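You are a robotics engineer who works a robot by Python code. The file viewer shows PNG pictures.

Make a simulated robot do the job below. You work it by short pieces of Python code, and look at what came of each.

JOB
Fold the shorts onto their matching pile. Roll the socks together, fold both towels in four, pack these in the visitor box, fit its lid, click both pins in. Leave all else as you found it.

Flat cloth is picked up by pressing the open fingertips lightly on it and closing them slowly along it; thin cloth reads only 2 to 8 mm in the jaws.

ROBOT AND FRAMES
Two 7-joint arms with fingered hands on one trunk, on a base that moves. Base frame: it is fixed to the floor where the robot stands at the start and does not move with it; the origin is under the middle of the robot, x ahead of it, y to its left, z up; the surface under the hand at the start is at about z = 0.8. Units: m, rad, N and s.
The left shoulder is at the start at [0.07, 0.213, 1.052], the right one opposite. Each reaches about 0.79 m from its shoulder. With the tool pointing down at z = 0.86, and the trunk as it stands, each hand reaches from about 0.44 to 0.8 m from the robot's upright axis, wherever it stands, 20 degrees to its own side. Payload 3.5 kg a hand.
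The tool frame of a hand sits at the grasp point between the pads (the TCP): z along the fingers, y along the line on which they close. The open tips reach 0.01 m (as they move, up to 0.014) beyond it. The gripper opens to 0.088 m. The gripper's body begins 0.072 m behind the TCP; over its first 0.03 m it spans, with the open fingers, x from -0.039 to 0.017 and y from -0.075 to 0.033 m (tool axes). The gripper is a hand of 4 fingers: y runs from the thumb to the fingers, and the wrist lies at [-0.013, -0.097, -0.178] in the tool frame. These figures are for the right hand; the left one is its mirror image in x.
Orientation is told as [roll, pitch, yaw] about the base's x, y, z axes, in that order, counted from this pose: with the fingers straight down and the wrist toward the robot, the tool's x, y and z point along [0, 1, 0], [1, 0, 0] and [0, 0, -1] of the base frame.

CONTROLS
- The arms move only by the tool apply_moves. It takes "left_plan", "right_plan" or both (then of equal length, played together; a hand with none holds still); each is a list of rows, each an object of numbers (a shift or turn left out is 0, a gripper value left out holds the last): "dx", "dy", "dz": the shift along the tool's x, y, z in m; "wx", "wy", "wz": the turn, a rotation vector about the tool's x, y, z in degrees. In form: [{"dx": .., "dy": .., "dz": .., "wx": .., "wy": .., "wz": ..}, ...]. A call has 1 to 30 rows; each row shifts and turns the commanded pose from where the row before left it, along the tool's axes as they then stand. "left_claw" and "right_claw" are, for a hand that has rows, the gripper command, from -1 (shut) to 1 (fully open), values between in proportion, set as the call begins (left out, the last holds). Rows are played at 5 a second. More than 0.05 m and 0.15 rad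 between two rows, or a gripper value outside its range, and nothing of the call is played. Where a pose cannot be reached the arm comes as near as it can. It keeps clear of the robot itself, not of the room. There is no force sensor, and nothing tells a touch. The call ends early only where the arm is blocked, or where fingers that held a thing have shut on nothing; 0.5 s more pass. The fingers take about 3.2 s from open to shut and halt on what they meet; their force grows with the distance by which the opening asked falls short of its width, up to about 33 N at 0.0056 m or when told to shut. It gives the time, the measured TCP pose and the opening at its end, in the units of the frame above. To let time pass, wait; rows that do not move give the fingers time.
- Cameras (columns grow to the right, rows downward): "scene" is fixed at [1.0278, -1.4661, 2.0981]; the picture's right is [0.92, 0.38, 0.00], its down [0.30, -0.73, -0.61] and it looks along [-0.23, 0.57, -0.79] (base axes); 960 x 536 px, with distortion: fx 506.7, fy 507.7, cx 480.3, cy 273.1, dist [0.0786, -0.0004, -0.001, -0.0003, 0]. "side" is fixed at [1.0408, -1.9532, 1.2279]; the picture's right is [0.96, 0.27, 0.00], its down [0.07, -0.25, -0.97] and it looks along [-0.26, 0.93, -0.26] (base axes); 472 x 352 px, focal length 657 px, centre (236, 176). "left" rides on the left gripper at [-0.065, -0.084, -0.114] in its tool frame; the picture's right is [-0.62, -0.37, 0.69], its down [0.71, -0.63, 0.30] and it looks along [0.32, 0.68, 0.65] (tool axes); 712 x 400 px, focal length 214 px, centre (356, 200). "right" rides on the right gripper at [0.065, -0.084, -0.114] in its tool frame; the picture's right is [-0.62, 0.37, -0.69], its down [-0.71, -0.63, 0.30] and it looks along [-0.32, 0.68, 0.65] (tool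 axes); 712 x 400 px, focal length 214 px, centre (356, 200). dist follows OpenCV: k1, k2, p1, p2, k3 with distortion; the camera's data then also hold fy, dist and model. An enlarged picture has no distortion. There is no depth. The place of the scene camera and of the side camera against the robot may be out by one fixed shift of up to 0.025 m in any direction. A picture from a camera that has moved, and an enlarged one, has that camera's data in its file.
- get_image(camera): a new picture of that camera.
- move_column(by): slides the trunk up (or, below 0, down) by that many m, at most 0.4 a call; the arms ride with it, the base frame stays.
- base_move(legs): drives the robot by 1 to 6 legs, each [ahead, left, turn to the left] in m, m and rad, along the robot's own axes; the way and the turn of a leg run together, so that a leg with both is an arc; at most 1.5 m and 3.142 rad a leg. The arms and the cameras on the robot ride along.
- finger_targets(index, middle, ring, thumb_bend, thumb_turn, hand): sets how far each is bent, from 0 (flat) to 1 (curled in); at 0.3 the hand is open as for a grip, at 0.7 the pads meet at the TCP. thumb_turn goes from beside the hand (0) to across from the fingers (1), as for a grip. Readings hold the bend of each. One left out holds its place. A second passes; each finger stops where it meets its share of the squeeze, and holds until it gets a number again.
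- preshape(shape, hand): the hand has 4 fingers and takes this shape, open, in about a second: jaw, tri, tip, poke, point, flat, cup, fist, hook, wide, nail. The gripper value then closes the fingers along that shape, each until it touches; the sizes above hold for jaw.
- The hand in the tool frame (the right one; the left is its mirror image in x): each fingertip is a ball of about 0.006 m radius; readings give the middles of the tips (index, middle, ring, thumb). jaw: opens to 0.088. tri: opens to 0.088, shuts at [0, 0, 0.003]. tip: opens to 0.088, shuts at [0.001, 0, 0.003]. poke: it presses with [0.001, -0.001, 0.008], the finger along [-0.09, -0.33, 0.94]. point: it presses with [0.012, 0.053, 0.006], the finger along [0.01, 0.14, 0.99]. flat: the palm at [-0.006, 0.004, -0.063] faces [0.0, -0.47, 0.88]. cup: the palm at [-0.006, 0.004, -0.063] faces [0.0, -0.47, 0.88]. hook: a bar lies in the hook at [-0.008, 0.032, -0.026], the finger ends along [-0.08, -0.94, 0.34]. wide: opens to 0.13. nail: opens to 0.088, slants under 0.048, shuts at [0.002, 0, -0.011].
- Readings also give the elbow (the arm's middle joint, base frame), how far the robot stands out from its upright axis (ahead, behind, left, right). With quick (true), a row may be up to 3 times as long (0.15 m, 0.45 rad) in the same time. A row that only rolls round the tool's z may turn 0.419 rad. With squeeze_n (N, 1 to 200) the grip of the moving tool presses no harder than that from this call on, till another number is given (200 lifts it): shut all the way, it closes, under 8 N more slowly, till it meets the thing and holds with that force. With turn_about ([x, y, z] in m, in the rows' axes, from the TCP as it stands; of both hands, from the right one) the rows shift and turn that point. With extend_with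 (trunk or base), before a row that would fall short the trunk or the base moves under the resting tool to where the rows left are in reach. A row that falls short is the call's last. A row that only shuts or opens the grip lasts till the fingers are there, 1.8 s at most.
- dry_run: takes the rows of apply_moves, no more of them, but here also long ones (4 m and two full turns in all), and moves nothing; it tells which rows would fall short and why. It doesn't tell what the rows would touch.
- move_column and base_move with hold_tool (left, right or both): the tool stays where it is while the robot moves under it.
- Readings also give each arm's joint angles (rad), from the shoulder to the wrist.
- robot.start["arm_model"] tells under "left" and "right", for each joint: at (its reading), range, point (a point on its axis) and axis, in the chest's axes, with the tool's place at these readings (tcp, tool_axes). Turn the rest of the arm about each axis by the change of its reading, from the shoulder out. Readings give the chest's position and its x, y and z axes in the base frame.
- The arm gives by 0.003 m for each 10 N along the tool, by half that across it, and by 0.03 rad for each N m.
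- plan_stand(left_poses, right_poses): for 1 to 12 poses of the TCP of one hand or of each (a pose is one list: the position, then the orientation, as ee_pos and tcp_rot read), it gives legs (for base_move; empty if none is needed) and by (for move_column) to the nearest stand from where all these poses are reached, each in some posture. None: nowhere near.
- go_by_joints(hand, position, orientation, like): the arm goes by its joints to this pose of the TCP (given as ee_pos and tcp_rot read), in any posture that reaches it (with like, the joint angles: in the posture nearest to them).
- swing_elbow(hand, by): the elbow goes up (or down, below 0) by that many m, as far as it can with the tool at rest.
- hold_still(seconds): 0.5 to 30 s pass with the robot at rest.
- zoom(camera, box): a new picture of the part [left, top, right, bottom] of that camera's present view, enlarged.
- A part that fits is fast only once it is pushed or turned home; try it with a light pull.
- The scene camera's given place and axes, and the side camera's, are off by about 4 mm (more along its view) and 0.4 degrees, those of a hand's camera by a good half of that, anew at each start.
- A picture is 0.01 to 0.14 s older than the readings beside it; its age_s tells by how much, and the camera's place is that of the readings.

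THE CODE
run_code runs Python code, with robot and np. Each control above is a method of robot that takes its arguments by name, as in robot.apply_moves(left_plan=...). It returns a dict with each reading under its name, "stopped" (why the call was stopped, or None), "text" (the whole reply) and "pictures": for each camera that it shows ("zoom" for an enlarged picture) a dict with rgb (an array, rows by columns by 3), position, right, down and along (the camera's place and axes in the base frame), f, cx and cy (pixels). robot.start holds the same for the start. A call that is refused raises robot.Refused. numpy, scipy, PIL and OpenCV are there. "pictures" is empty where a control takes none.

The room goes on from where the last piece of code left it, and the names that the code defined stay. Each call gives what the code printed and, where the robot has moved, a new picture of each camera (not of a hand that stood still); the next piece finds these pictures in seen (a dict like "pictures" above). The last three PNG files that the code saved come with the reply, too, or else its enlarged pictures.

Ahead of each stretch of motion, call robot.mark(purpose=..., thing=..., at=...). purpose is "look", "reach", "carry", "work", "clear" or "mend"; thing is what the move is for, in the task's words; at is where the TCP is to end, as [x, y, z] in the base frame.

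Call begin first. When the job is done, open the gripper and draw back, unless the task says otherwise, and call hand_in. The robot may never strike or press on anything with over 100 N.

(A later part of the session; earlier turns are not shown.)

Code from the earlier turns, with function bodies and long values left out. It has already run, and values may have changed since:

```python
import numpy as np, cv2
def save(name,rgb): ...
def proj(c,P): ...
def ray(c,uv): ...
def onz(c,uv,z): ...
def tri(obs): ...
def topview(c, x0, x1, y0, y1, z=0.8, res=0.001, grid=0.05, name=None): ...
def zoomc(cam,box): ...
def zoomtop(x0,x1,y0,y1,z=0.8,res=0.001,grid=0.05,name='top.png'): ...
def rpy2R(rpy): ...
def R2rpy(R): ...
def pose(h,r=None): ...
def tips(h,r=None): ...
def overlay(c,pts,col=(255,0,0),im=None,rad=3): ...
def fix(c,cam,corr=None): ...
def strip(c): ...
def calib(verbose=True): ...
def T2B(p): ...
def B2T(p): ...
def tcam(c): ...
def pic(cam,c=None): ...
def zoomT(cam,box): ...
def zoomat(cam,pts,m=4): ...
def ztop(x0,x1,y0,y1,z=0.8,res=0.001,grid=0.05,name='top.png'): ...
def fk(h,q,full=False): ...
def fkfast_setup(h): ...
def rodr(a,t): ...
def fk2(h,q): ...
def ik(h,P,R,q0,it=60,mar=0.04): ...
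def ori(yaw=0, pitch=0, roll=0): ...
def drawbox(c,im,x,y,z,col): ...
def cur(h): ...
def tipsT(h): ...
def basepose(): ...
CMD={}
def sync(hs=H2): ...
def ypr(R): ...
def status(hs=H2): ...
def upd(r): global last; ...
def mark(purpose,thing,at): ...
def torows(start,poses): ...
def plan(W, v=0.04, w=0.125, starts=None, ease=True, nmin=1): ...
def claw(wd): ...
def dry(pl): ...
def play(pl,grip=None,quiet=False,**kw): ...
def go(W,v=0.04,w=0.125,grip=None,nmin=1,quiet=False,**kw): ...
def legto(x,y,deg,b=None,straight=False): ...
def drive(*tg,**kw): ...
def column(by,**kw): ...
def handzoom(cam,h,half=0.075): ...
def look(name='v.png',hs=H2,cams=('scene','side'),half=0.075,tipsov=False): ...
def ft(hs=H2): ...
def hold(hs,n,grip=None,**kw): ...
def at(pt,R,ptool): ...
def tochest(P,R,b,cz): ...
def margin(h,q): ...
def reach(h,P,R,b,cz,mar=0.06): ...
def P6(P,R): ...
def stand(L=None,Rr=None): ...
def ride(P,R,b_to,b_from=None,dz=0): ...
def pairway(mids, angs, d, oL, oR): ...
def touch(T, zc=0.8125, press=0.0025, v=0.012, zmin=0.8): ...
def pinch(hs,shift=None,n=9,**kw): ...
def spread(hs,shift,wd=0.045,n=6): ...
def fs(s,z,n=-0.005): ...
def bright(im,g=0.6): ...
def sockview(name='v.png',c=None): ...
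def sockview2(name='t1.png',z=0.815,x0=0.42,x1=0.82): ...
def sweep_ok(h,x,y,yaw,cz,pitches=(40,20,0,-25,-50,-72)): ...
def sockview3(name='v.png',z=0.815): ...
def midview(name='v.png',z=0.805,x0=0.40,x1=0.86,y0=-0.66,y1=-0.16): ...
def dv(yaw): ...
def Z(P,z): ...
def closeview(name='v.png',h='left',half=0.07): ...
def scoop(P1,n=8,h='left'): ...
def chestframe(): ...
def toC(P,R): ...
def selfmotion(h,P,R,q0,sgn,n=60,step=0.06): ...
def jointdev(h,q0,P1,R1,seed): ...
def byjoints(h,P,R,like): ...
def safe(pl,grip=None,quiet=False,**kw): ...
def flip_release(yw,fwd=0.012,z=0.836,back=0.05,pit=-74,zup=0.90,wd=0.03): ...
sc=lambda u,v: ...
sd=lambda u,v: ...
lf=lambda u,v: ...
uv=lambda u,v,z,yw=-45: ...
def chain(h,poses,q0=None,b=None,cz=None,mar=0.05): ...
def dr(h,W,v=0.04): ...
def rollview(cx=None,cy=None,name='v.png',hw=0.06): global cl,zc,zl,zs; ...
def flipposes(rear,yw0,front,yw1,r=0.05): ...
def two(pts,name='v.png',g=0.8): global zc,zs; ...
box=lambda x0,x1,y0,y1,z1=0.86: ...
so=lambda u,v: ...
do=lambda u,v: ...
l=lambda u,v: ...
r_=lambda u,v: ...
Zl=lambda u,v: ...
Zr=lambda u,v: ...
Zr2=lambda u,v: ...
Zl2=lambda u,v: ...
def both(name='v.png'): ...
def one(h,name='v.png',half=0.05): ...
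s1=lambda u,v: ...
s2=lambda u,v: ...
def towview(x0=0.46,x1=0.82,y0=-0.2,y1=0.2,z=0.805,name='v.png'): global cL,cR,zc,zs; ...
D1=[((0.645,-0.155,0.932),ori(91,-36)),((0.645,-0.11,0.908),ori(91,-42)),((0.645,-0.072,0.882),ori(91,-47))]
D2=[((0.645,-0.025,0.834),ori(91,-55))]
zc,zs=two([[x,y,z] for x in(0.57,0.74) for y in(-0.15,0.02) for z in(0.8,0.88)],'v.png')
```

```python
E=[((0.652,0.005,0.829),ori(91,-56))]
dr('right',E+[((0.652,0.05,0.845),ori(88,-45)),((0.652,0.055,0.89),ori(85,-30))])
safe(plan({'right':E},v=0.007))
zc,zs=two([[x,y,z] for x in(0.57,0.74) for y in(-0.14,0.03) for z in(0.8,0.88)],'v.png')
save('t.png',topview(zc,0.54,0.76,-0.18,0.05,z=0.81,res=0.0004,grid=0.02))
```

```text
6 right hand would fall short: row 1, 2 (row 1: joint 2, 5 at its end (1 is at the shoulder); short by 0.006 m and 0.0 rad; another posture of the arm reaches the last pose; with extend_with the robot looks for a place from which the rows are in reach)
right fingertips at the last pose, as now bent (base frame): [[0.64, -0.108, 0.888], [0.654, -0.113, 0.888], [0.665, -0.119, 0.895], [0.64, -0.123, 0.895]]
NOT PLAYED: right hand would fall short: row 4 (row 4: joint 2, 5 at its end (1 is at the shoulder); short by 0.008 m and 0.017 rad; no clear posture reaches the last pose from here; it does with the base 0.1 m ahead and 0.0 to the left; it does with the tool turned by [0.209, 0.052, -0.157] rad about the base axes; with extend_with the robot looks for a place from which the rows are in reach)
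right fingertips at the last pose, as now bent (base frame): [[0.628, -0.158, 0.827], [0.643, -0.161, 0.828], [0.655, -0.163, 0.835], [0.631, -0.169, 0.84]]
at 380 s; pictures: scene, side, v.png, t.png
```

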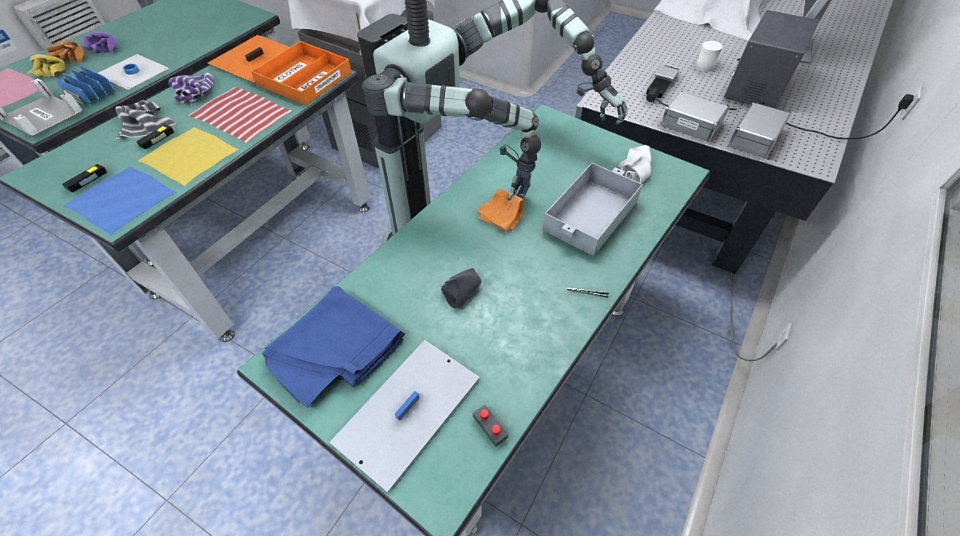

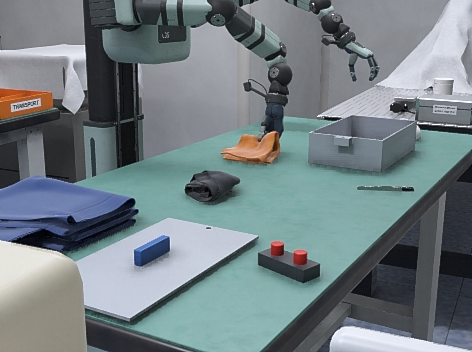

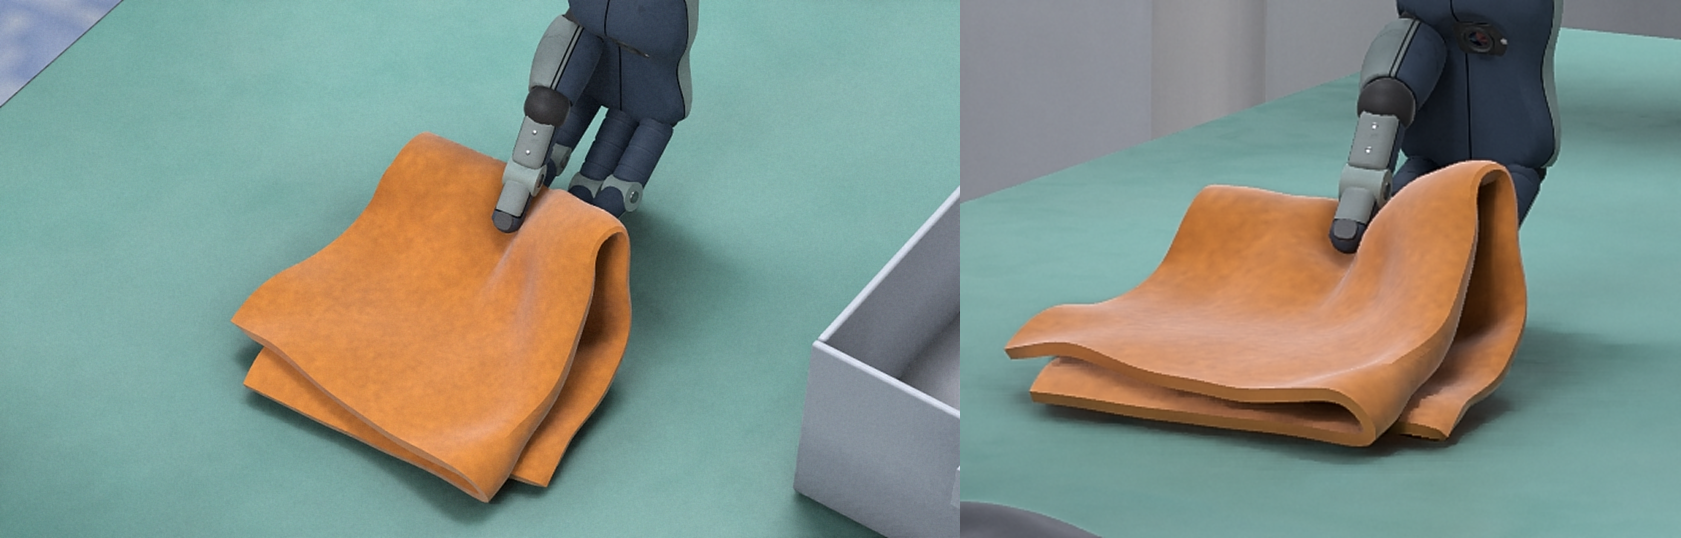

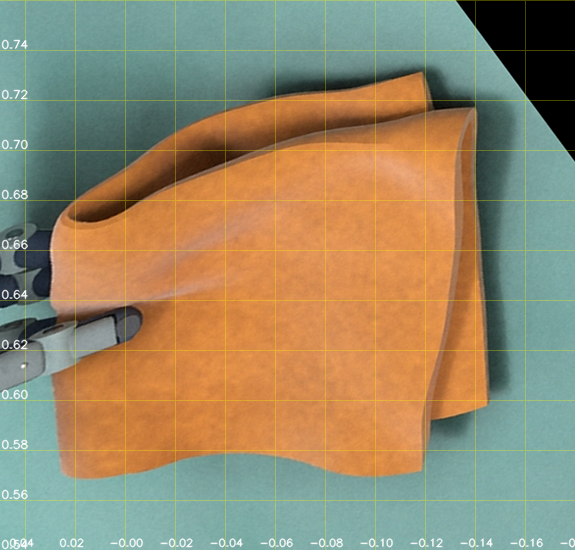

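```python
drive((0.265,0.06,0),hold_tool='right')
dr('right',E+[((0.652,0.05,0.845),ori(88,-45)),((0.652,0.055,0.89),ori(85,-30))])
safe(plan({'right':E},v=0.007))
zc,zs=two([[x,y,z] for x in(0.57,0.74) for y in(-0.14,0.03) for z in(0.8,0.88)],'v.png')
save('t.png',topview(zc,0.54,0.76,-0.18,0.05,z=0.81,res=0.0004,grid=0.02))
```

```text
t 383.0 base 0.266 0.059 0.2 chest z 1.192 
  left [0.8546 0.4489 0.9811] ypr [4.7 5.2 0.1] err mm [0. 0. 0.] w 0.0391 q [ 2.21  0.98  0.63  1.61  0.59  0.13 -0.91]
  right [ 0.6461 -0.0214  0.8347] ypr [ 90.7 -54.8  -0.5] err mm [0. 0. 0.] w 0.0000 q [ 1.74 -0.14  0.91  1.61  1.19 -0.17 -1.46]
6 every row is in reach
right fingertips at the last pose, as now bent (base frame): [[0.641, -0.107, 0.887], [0.655, -0.112, 0.887], [0.666, -0.118, 0.894], [0.641, -0.123, 0.894]]
t 384.4 base 0.266 0.059 0.2 chest z 1.192 
  right [0.6517 0.0051 0.8292] ypr [ 90.9 -55.9  -0.3] err mm [-0.3  0.1  0.2] w 0.0000 q [ 1.71 -0.25  0.89  1.47  1.2  -0.23 -1.49]
at 385 s; pictures: scene, right, left, side, v.png, t.png
```

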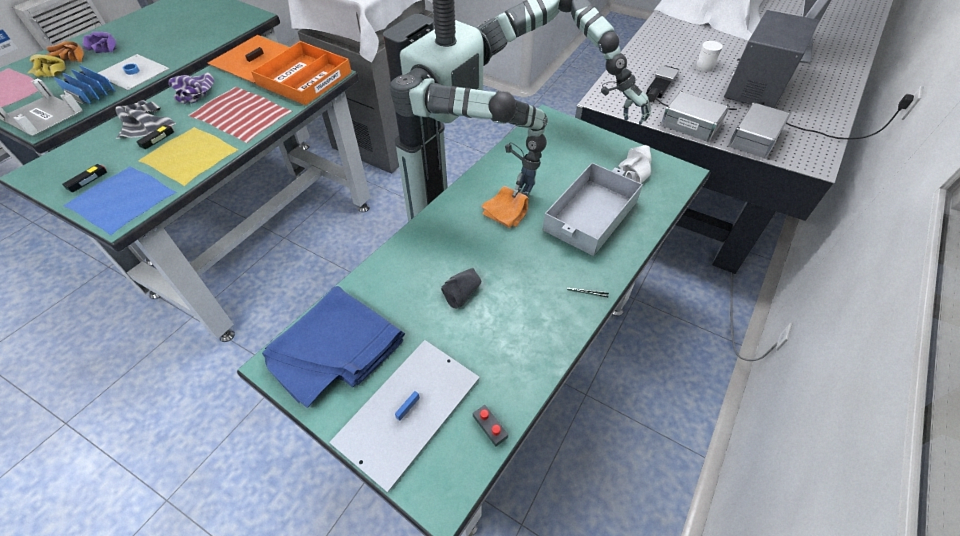

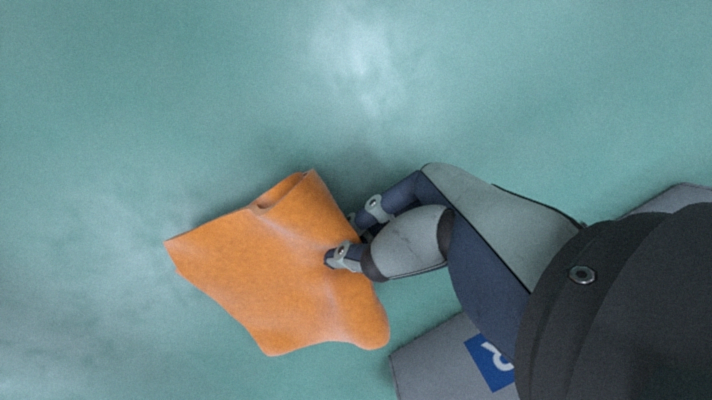

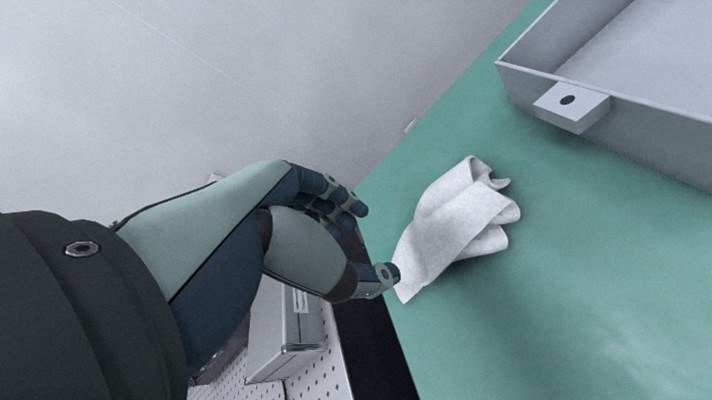

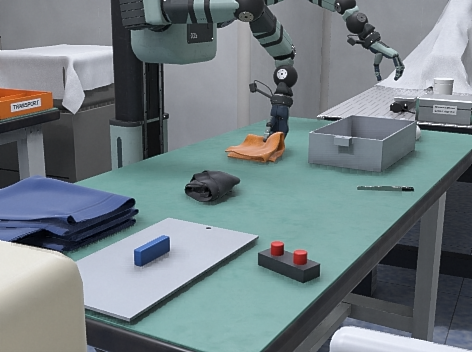

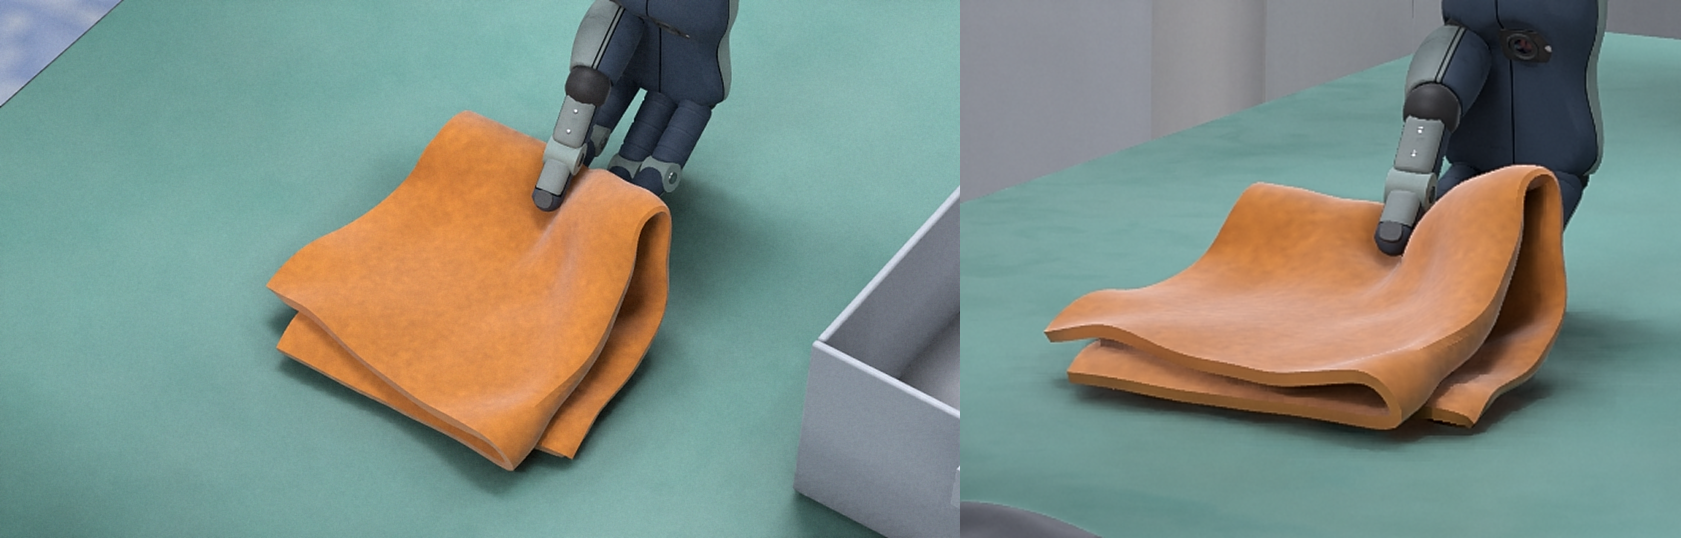

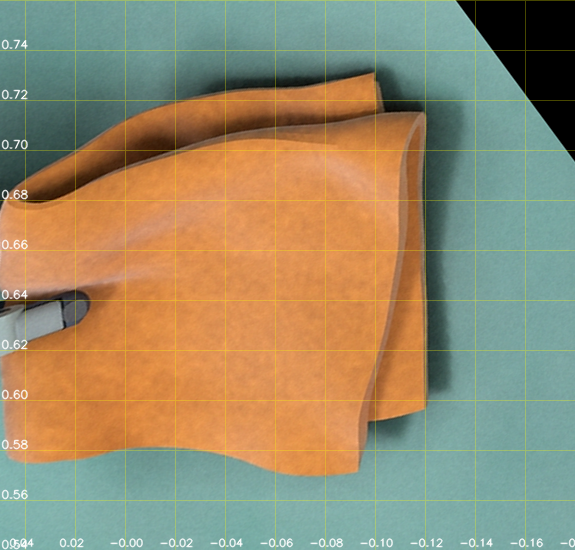

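```python
P=CMD['right'][0].copy(); yw=91; f=dv(yw)
W={'right':[(Z(P+f*0.001,0.836),ori(yw,-55)),(Z(P+f*0.02,0.837),ori(yw,-52)),(Z(P+f*0.05,0.843),ori(yw-2,-45)),(Z(P+f*0.056,0.89),ori(yw-8,-28)),((0.64,0.02,0.96),ori(60,0))]}
mark('clear','orange towel',W['right'][-1][0])
safe(plan(W,v=[0.0016,0.007,0.011,0.022,0.035]),grip={'right':0.03})
zc,zs=two([[x,y,z] for x in(0.57,0.74) for y in(-0.13,0.04) for z in(0.8,0.86)],'v.png')
cR=pic('right')
save('t.png',np.hstack([topview(c,0.54,0.76,-0.16,0.07,z=0.812,res=0.0004,grid=0.02) for c in (zc,cR)]))
```

```text
t 389.2 base 0.266 0.059 0.2 chest z 1.191 
  right [0.6405 0.0207 0.9596] ypr [60. -0.  0.] err mm [ 0.5  0.7 -0.4] w 0.0314 q [ 1.84  0.72  1.27  2.33  0.78  0.26 -1.09]
at 389 s; pictures: scene, right, side, v.png, t.png
```

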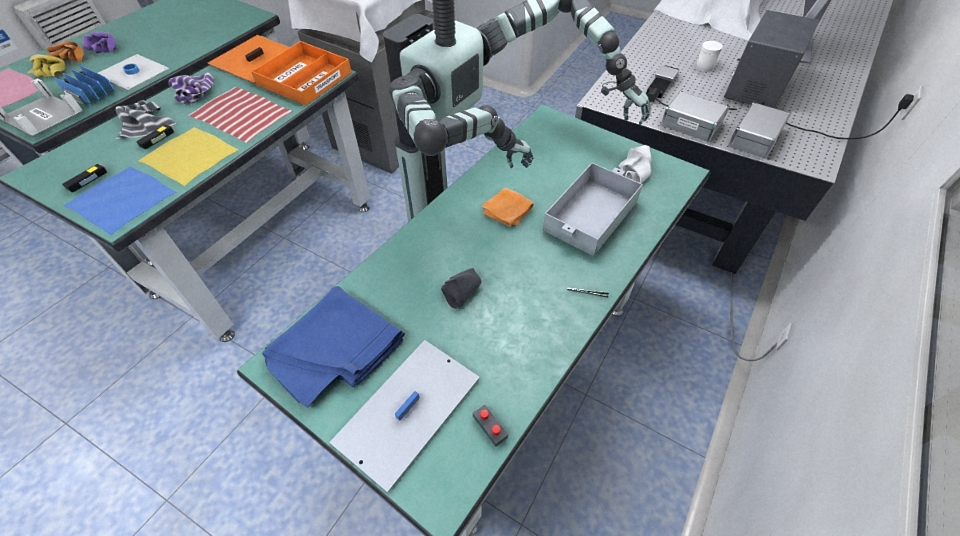

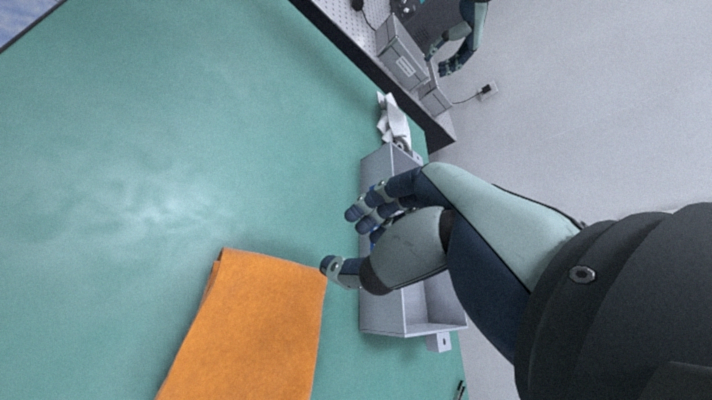

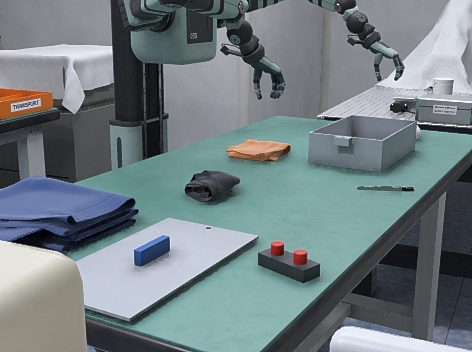

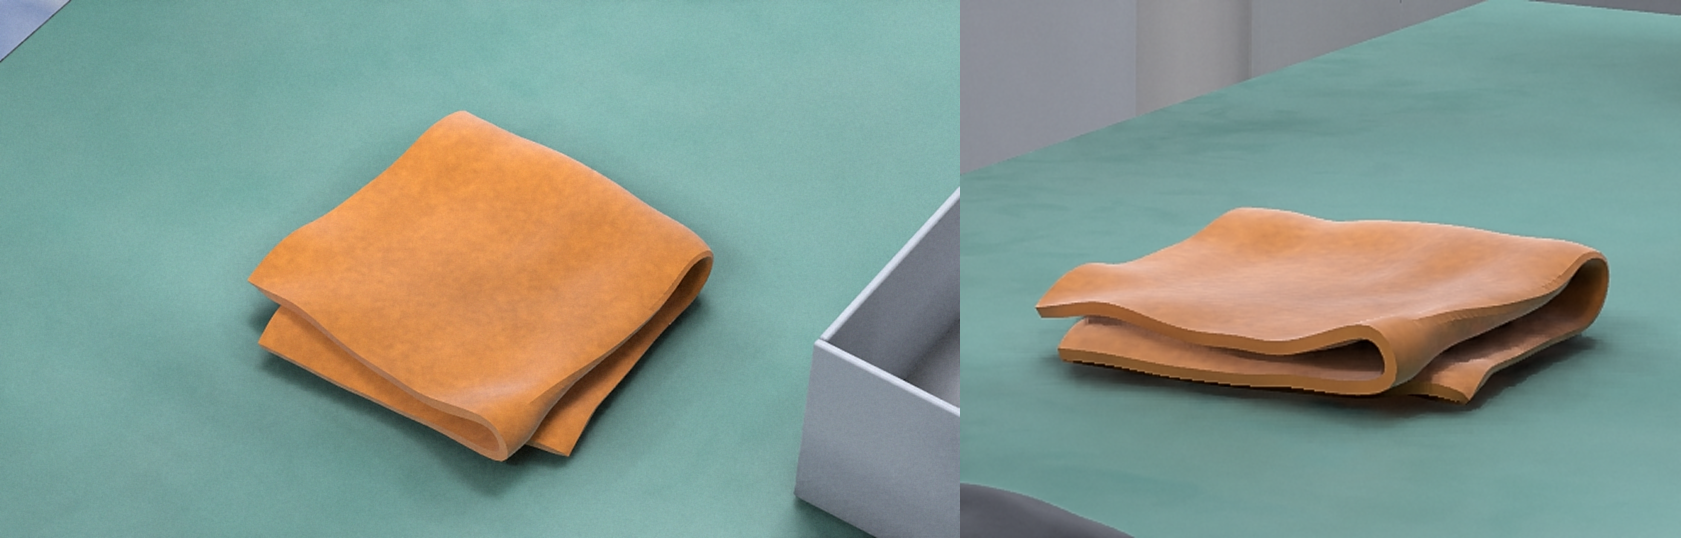

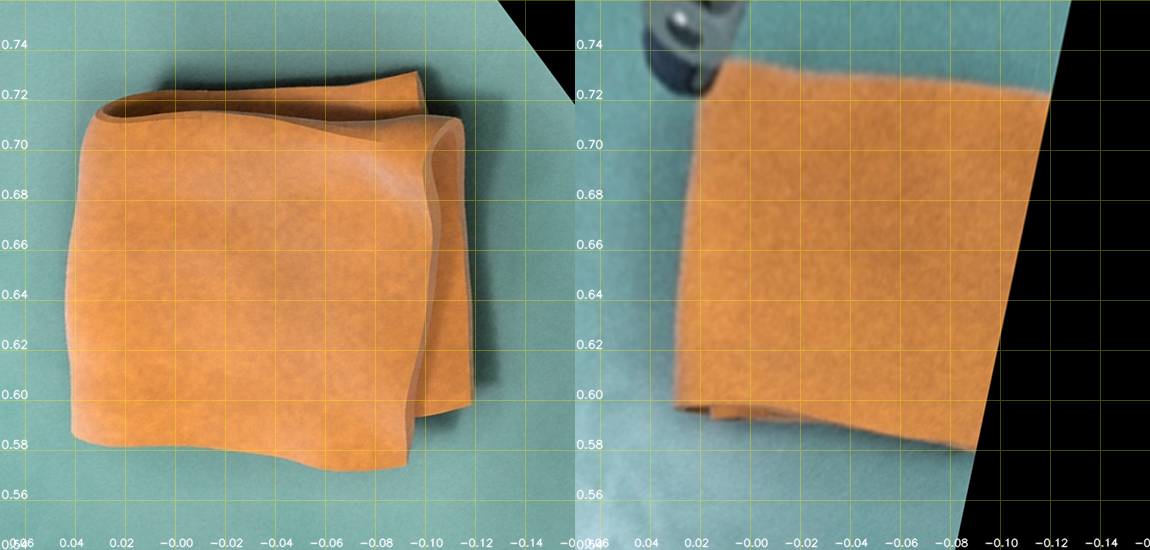

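```python
zl=zoomT('left',[365,140,555,315]); zcW=zoomat('scene',box(0.87,0.98,0.34,0.56),m=0); zrW=zoomT('right',[355,80,445,160])
def stretch(im,lo=120,hi=255):
    return np.clip((im.astype(float)-lo)/(hi-lo),0,1)**1.6*255
a=stretch(zl['rgb'][:,120:600],60,235).astype(np.uint8); b=stretch(zcW['rgb'][:,200:760]).astype(np.uint8); c=stretch(zrW['rgb'][:,130:580],60,240).astype(np.uint8)
save('v.png',np.hstack([cv2.resize(a,(960,800),interpolation=cv2.INTER_CUBIC),cv2.resize(b,(833,800),interpolation=cv2.INTER_CUBIC)]))
save('w.png',cv2.resize(c,(900,800),interpolation=cv2.INTER_CUBIC))
```

```text
at 389 s; pictures: v.png, w.png
```

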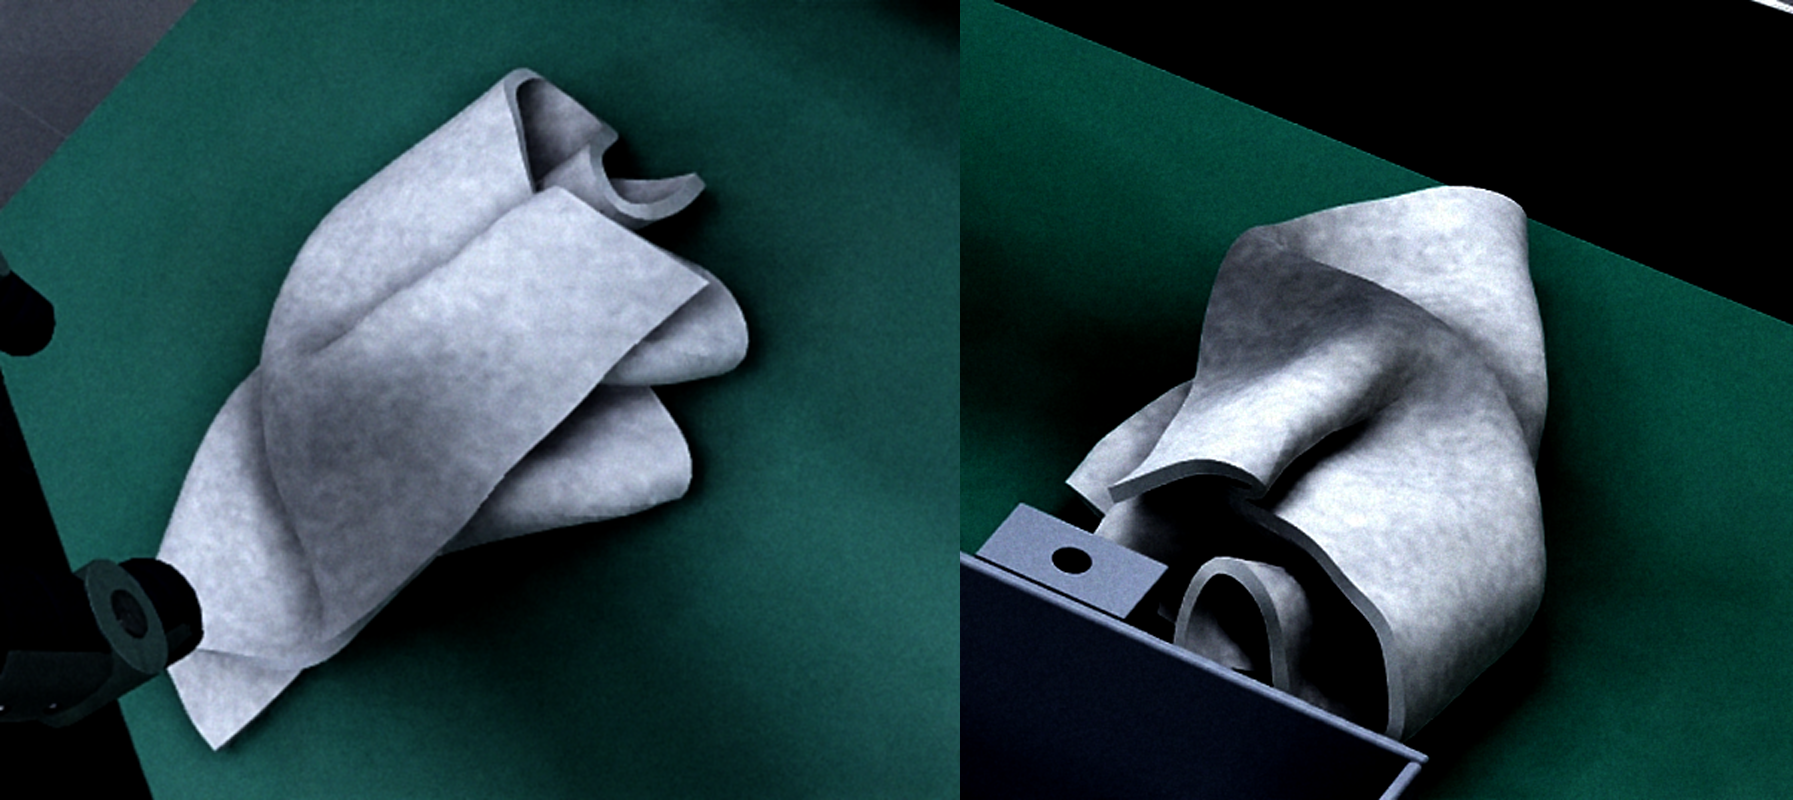

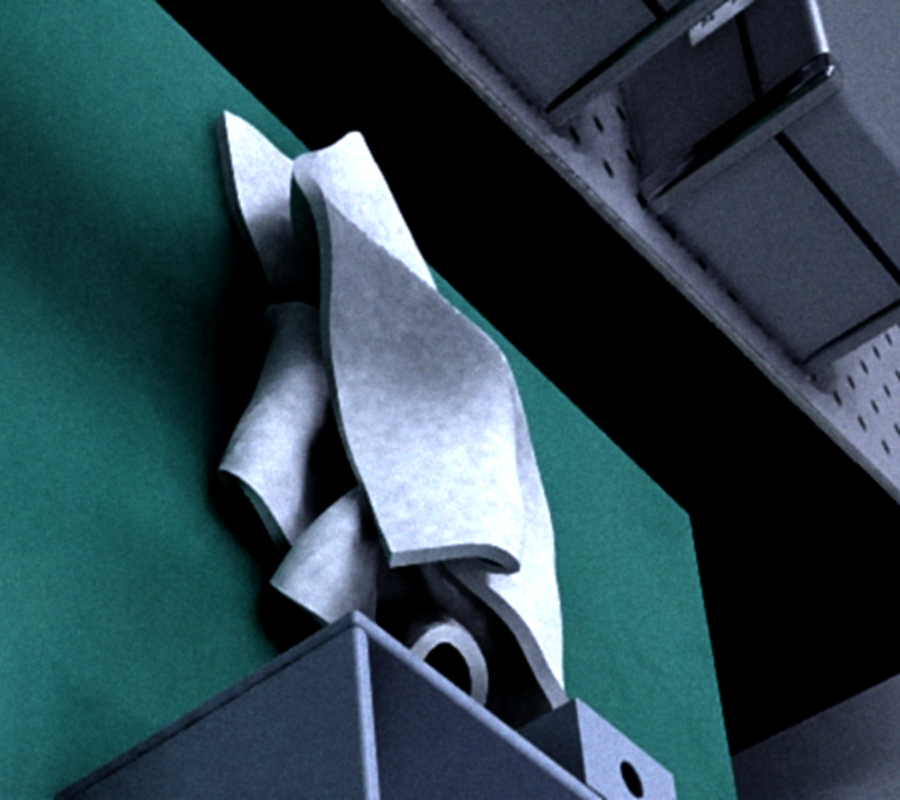

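```python
wl=lambda u,v:(zl,(120+u/2,v/2)); ws=lambda u,v:(zcW,(200+(u-960)*560/833,v*538/800)); wr=lambda u,v:(zrW,(130+u/2,v/2))
for n,L in dict(C1=[wl(708,283),ws(1110,488),wr(391,553)],C1b=[wl(708,283),ws(1110,488)],C2=[wl(215,749),wr(224,111)],bend=[wl(555,187),ws(1270,470),wr(515,560)],hump=[wl(310,662),ws(1240,235),wr(297,165)],hump2=[wl(170,655),ws(1500,195),wr(355,132)],p1=[wl(686,492),ws(1068,483),wr(221,470)],p2=[wl(745,360),wr(272,584)],farfold=[wl(520,70),ws(1385,640)]).items():
    P,r=tri(L); print(n,P.round(4),np.round(r,4))
print('C3',onz(zl,wl(700,175)[1],0.815),'C2',onz(zl,wl(215,749)[1],0.806))
t=topview(zl,0.82,1.04,0.28,0.60,z=0.84,res=0.0004,grid=0.02); save('t.png',t)
```

```text
C1 [0.8876 0.3598 0.8396] [0.006  0.0038 0.0065]
C1b [0.8847 0.3636 0.839 ] [0.0031 0.0031]
C2 [0.876  0.5476 0.8009] [0.0075 0.0075]
bend [0.922  0.3686 0.8551] [0.0057 0.0055 0.0054]
hump [0.8673 0.4887 0.8326] [0.0067 0.0025 0.0074]
hump2 [0.9067 0.5446 0.8233] [0.0134 0.0081 0.0082]
p1 [0.8648 0.3959 0.8057] [0.0062 0.004  0.0066]
p2 [0.8816 0.3646 0.8049] [0.0052 0.0052]
farfold [0.9661 0.3538 0.837 ] [0.003 0.003]
C3 [0.91690974 0.34261264 0.815     ] C2 [0.86780346 0.54850939 0.806     ]
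at 389 s; pictures: t.png
```

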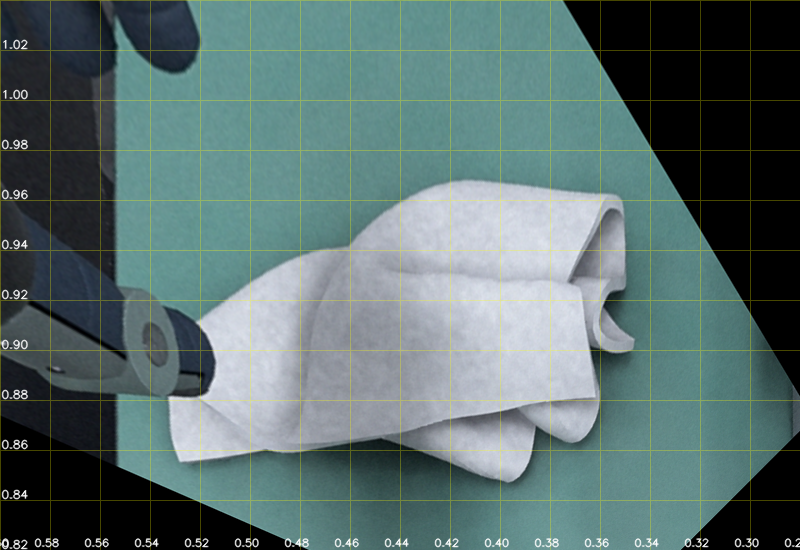

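```python
mark('reach','white towel',[0.897,0.382,0.845])
safe(plan({'left':[((0.835,0.40,0.91),ori(3,30)),((0.842,0.384,0.856),ori(2,43))]},v=[0.025,0.015]),grip={'left':0.036}); ft(['left'])
zl2=zoomT('left',[300,130,520,330]); zc=zoomat('scene',box(0.82,0.95,0.33,0.47,0.88),m=0); zr=zoomT('right',[345,85,425,165])
a=stretch(zl2['rgb'][:,130:580],30,235).astype(np.uint8); b=stretch(zc['rgb'][:,200:760],60).astype(np.uint8); c=stretch(zr['rgb'][:,130:580],30,240).astype(np.uint8)
save('v.png',np.hstack([cv2.resize(a,(900,800),interpolation=cv2.INTER_CUBIC),cv2.resize(b,(833,800),interpolation=cv2.INTER_CUBIC)]))
save('w.png',cv2.resize(c,(900,800),interpolation=cv2.INTER_CUBIC))
```

```text
t 391.5 base 0.266 0.059 0.2 chest z 1.191 
  left [0.8419 0.3841 0.8554] ypr [ 2.2 42.9  0. ] err mm [-0.1  0.1 -0.6] w 0.0358 q [ 1.44  0.86  0.48  1.61 -1.08  0.76 -1.58]
  tips left [[-4.4, 24.2, 2.9], [9.0, 24.3, 3.8], [23.3, 24.3, 0.4], [-0.5, -24.5, 1.5]] z [0.8698 0.8692 0.8717 0.8376]
at 391 s; pictures: scene, left, side, v.png, w.png
```

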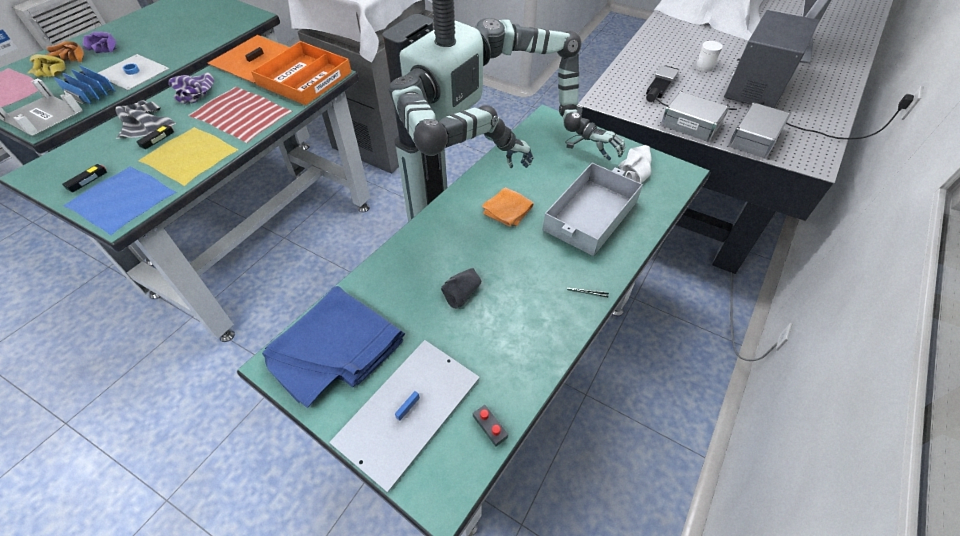

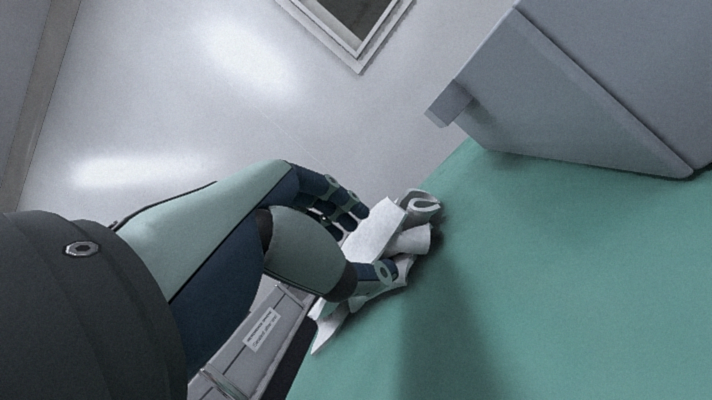

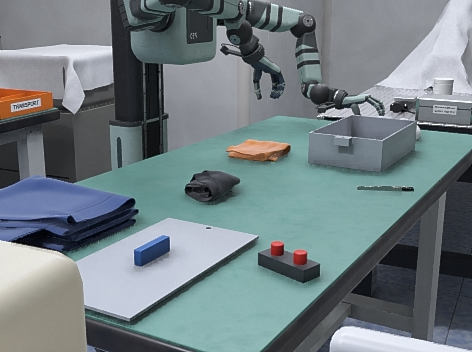

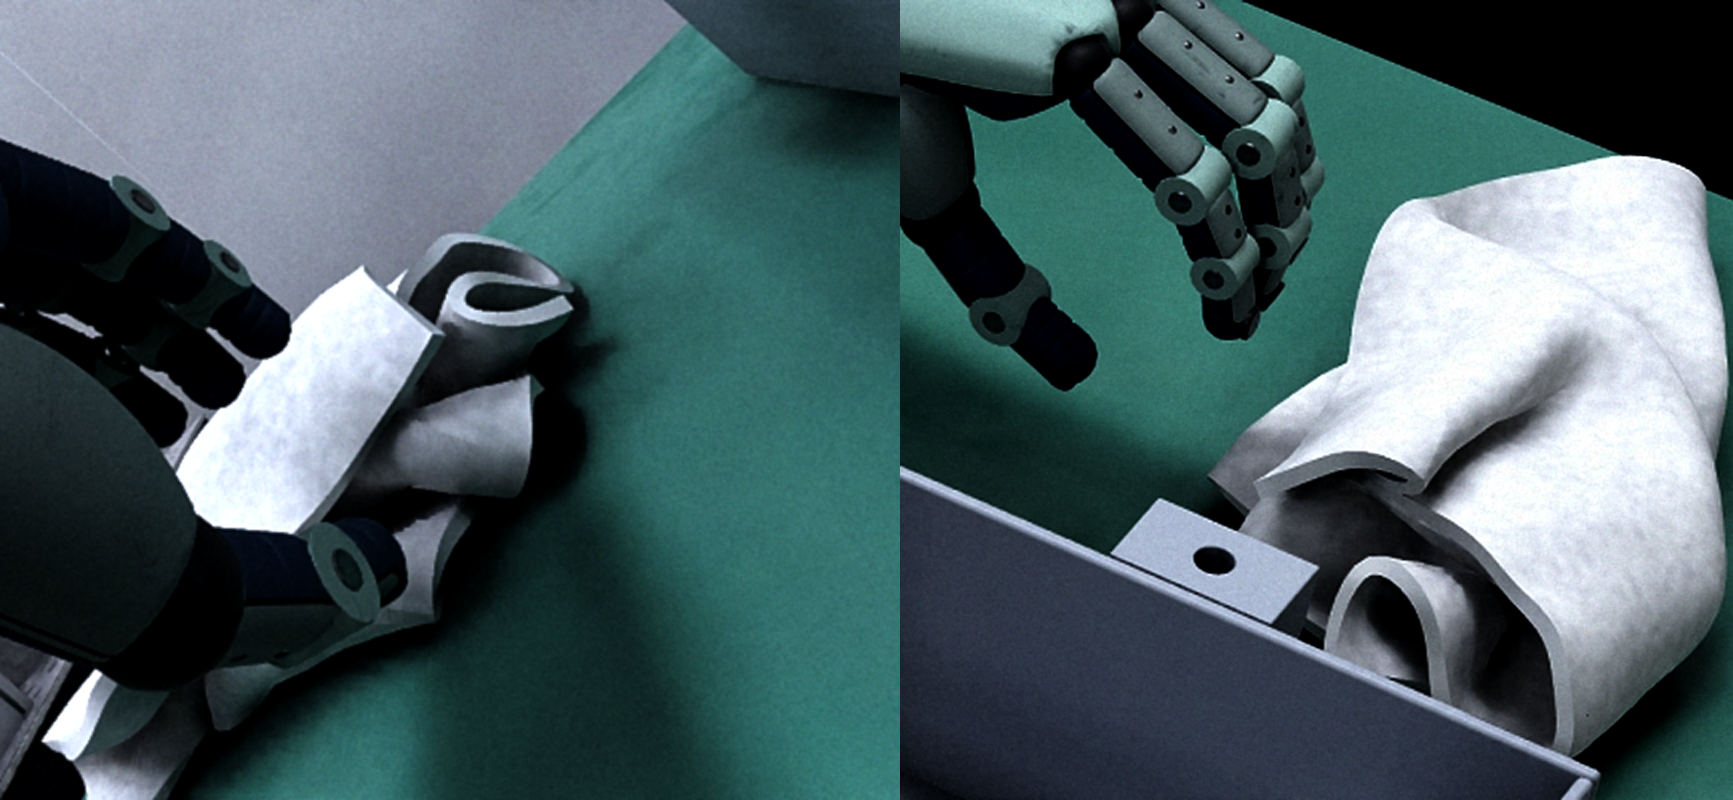

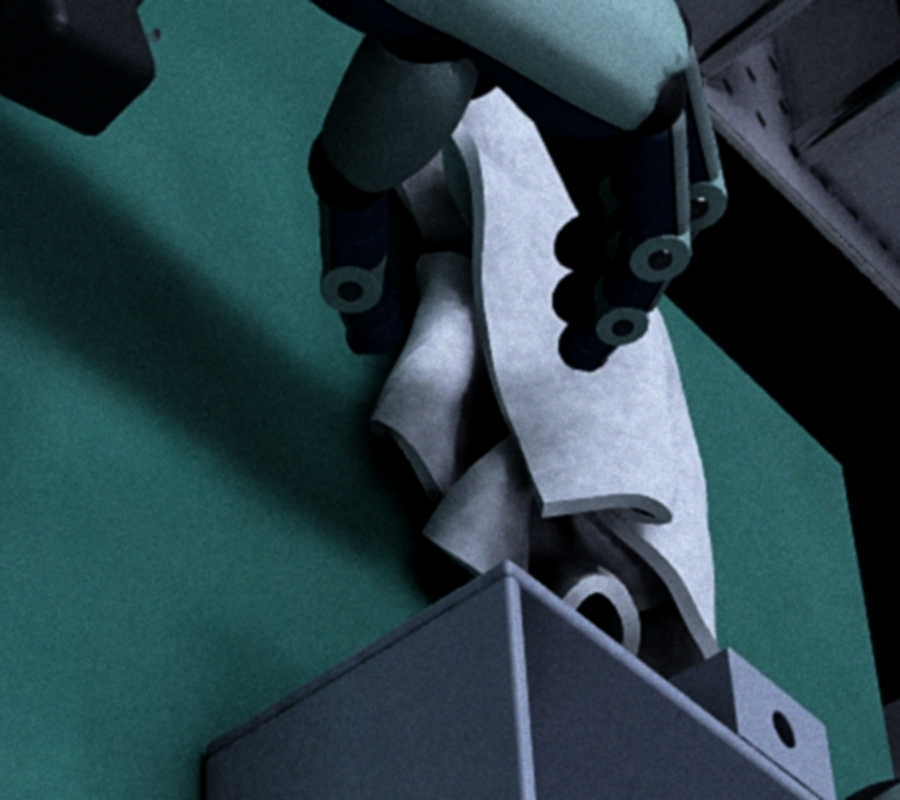

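```python
w2=lambda u,v:(zl2,(130+u/2,v/2)); ws2=lambda u,v:(zc,(200+(u-900)*560/833,v*538/800)); wr2=lambda u,v:(zr,(130+u/2,v/2))
for n,L in dict(C1=[wl(708,283),w2(436,333)],C1s=[ws2(1256,485),w2(436,333)],C1sr=[ws2(1256,485),wr2(543,503)],bend=[wl(555,187),w2(362,268)],p2=[wl(745,365),w2(520,495)],p1=[wl(686,492),w2(437,620)],thumb=[ws2(1075,365),wr2(372,335)],idx=[ws2(1225,320),wr2(582,350)]).items():
    P,r=tri(L); print(n,P.round(4),np.round(r,4))
print(tipsT('left').round(4))
# top-layer edge points as seen from both left views
for e in [(415,368),(390,408),(360,452),(330,495)]:
    best=[]
    for t in np.linspace(0,1,40):
        q=np.array([708,283])+(np.array([500,480])-[708,283])*t
        P,r=tri([wl(*q),w2(*e)]); best.append((abs(r[0]-0.0015),P))
    print(e,min(best,key=lambda b:b[0])[1].round(4))
```

```text
C1 [0.8813 0.3626 0.8395] [0.0005 0.0005]
C1s [0.8871 0.3651 0.8385] [0.0007 0.0007]
C1sr [0.8901 0.3554 0.8431] [0.0033 0.0033]
bend [0.9137 0.3704 0.8566] [0.0013 0.0013]
p2 [0.8735 0.3716 0.8059] [0.0039 0.0039]
p1 [0.8579 0.3996 0.8036] [0.0022 0.0022]
thumb [0.8337 0.3755 0.8373] [0.0038 0.0038]
idx [0.8684 0.3696 0.8719] [0.0032 0.0032]
[[0.8618 0.3805 0.8698]
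 [0.8619 0.3939 0.8692]
 [0.8591 0.4081 0.8717]
 [0.825  0.383  0.8376]]
(415, 368) [0.8807 0.3706 0.8376]
(390, 408) [0.8808 0.384  0.8344]
(360, 452) [0.879  0.3929 0.8331]
(330, 495) [0.8791 0.4093 0.8299]
at 391 s; pictures: none, as the robot has not moved
```

```python
safe(plan({'left':[((0.865,0.382,0.8465),ori(2,44)),((0.904,0.381,0.8455),ori(2,44))]},v=[0.008,0.008]),grip={'left':0.046}); ft(['left'])
def wview():
    zl2=zoomT('left',[300,140,480,310]); zc=zoomat('scene',box(0.85,0.95,0.34,0.44,0.88),m=0); zr=zoomT('right',[360,95,430,160])
    a=stretch(zl2['rgb'][:,130:580],10,235).astype(np.uint8); b=stretch(zc['rgb'][:,200:760],20).astype(np.uint8); c=stretch(zr['rgb'][:,130:580],10,240).astype(np.uint8)
    save('v.png',np.hstack([cv2.resize(i,(590,540),interpolation=cv2.INTER_CUBIC) for i in (a,b,c)]))
wview()
```

```text
t 393.8 base 0.266 0.059 0.2 chest z 1.191 
  left [0.9047 0.3814 0.8445] ypr [ 2.  43.9 -0. ] err mm [ 0.7  0.4 -1. ] w 0.0448 q [ 1.38  0.74  0.57  1.33 -0.85  0.72 -1.32]
  tips left [[-4.9, 29.3, 2.6], [8.8, 28.7, 3.2], [23.2, 29.3, 0.2], [-0.4, -29.3, 1.7]] z [0.8629 0.8621 0.8647 0.823 ]
at 394 s; pictures: scene, left, side, v.png
```

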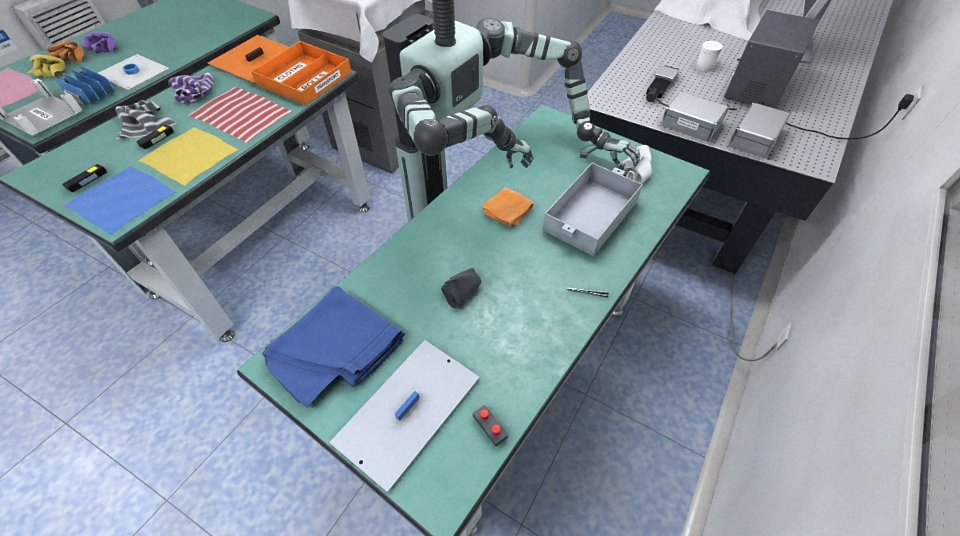

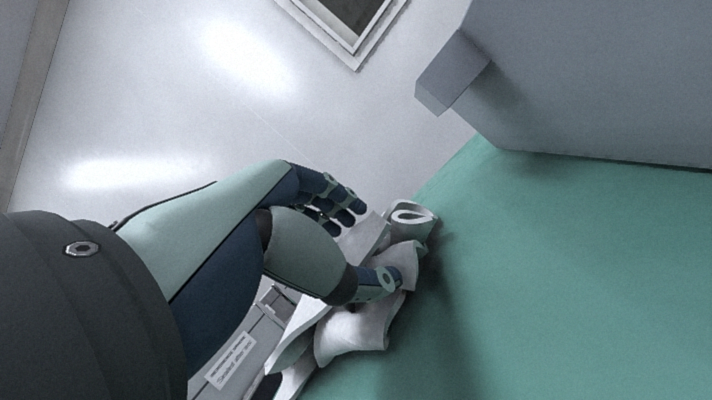

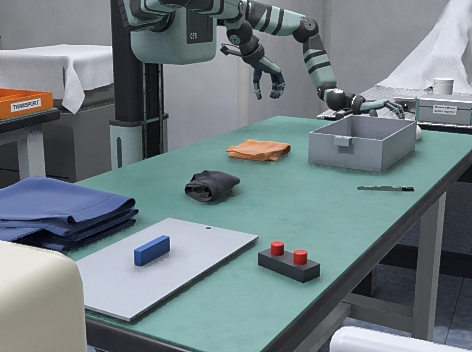

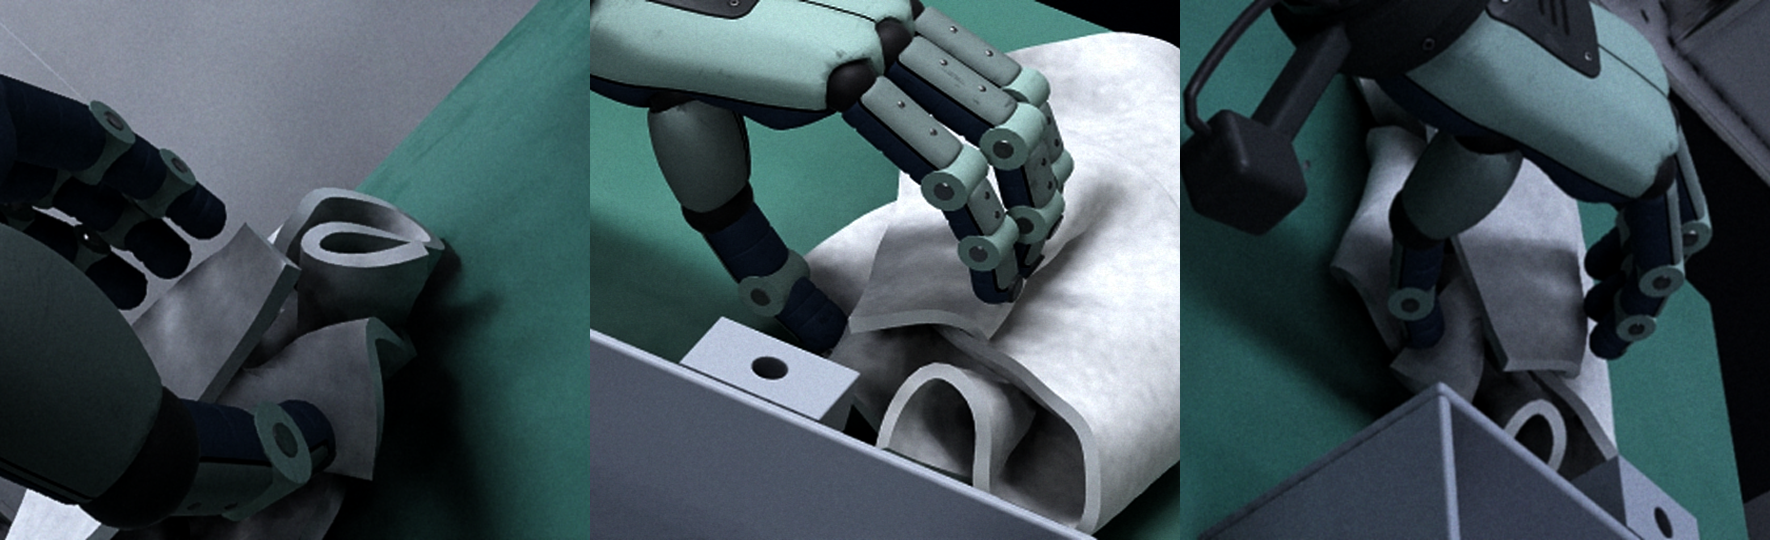

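```python
zl2=zoomT('left',[300,140,480,310]); zc=zoomat('scene',box(0.85,0.95,0.34,0.44,0.88),m=0); zr=zoomT('right',[360,95,430,160])
p1=lambda u,v:(zl2,(130+u*450/590,v*400/540)); p2=lambda u,v:(zc,(200+(u-590)*560/590,v*538/540)); p3=lambda u,v:(zr,(130+(u-1180)*450/590,v*400/540))
for n,L in dict(C1=[p1(290,260),p2(850,318)],C1r=[p3(1510,362),p2(850,318)],thumb=[p2(822,328),p3(1426,332)],idx=[p2(992,283),p3(1607,342)],bend=[p1(247,224),p2(995,330)],bendr=[p3(1578,367),p2(995,330)]).items():
    P,r=tri(L); print(n,P.round(4),np.round(r,4))
print(tipsT('left').round(4)); save('t.png',np.zeros((8,8,3),np.uint8))
```

```text
C1 [0.9011 0.3617 0.8435] [0.0009 0.0009]
C1r [0.9042 0.3511 0.8483] [0.0039 0.0039]
thumb [0.892  0.3693 0.8263] [0.0039 0.0039]
idx [0.9341 0.3667 0.8654] [0.0038 0.0038]
bend [0.9367 0.3741 0.8505] [0.0007 0.0007]
bendr [0.9384 0.3674 0.8512] [0.003 0.003]
[[0.9278 0.3774 0.8629]
 [0.9273 0.3911 0.8621]
 [0.9252 0.4054 0.8647]
 [0.8848 0.3803 0.823 ]]
at 394 s; pictures: t.png
```

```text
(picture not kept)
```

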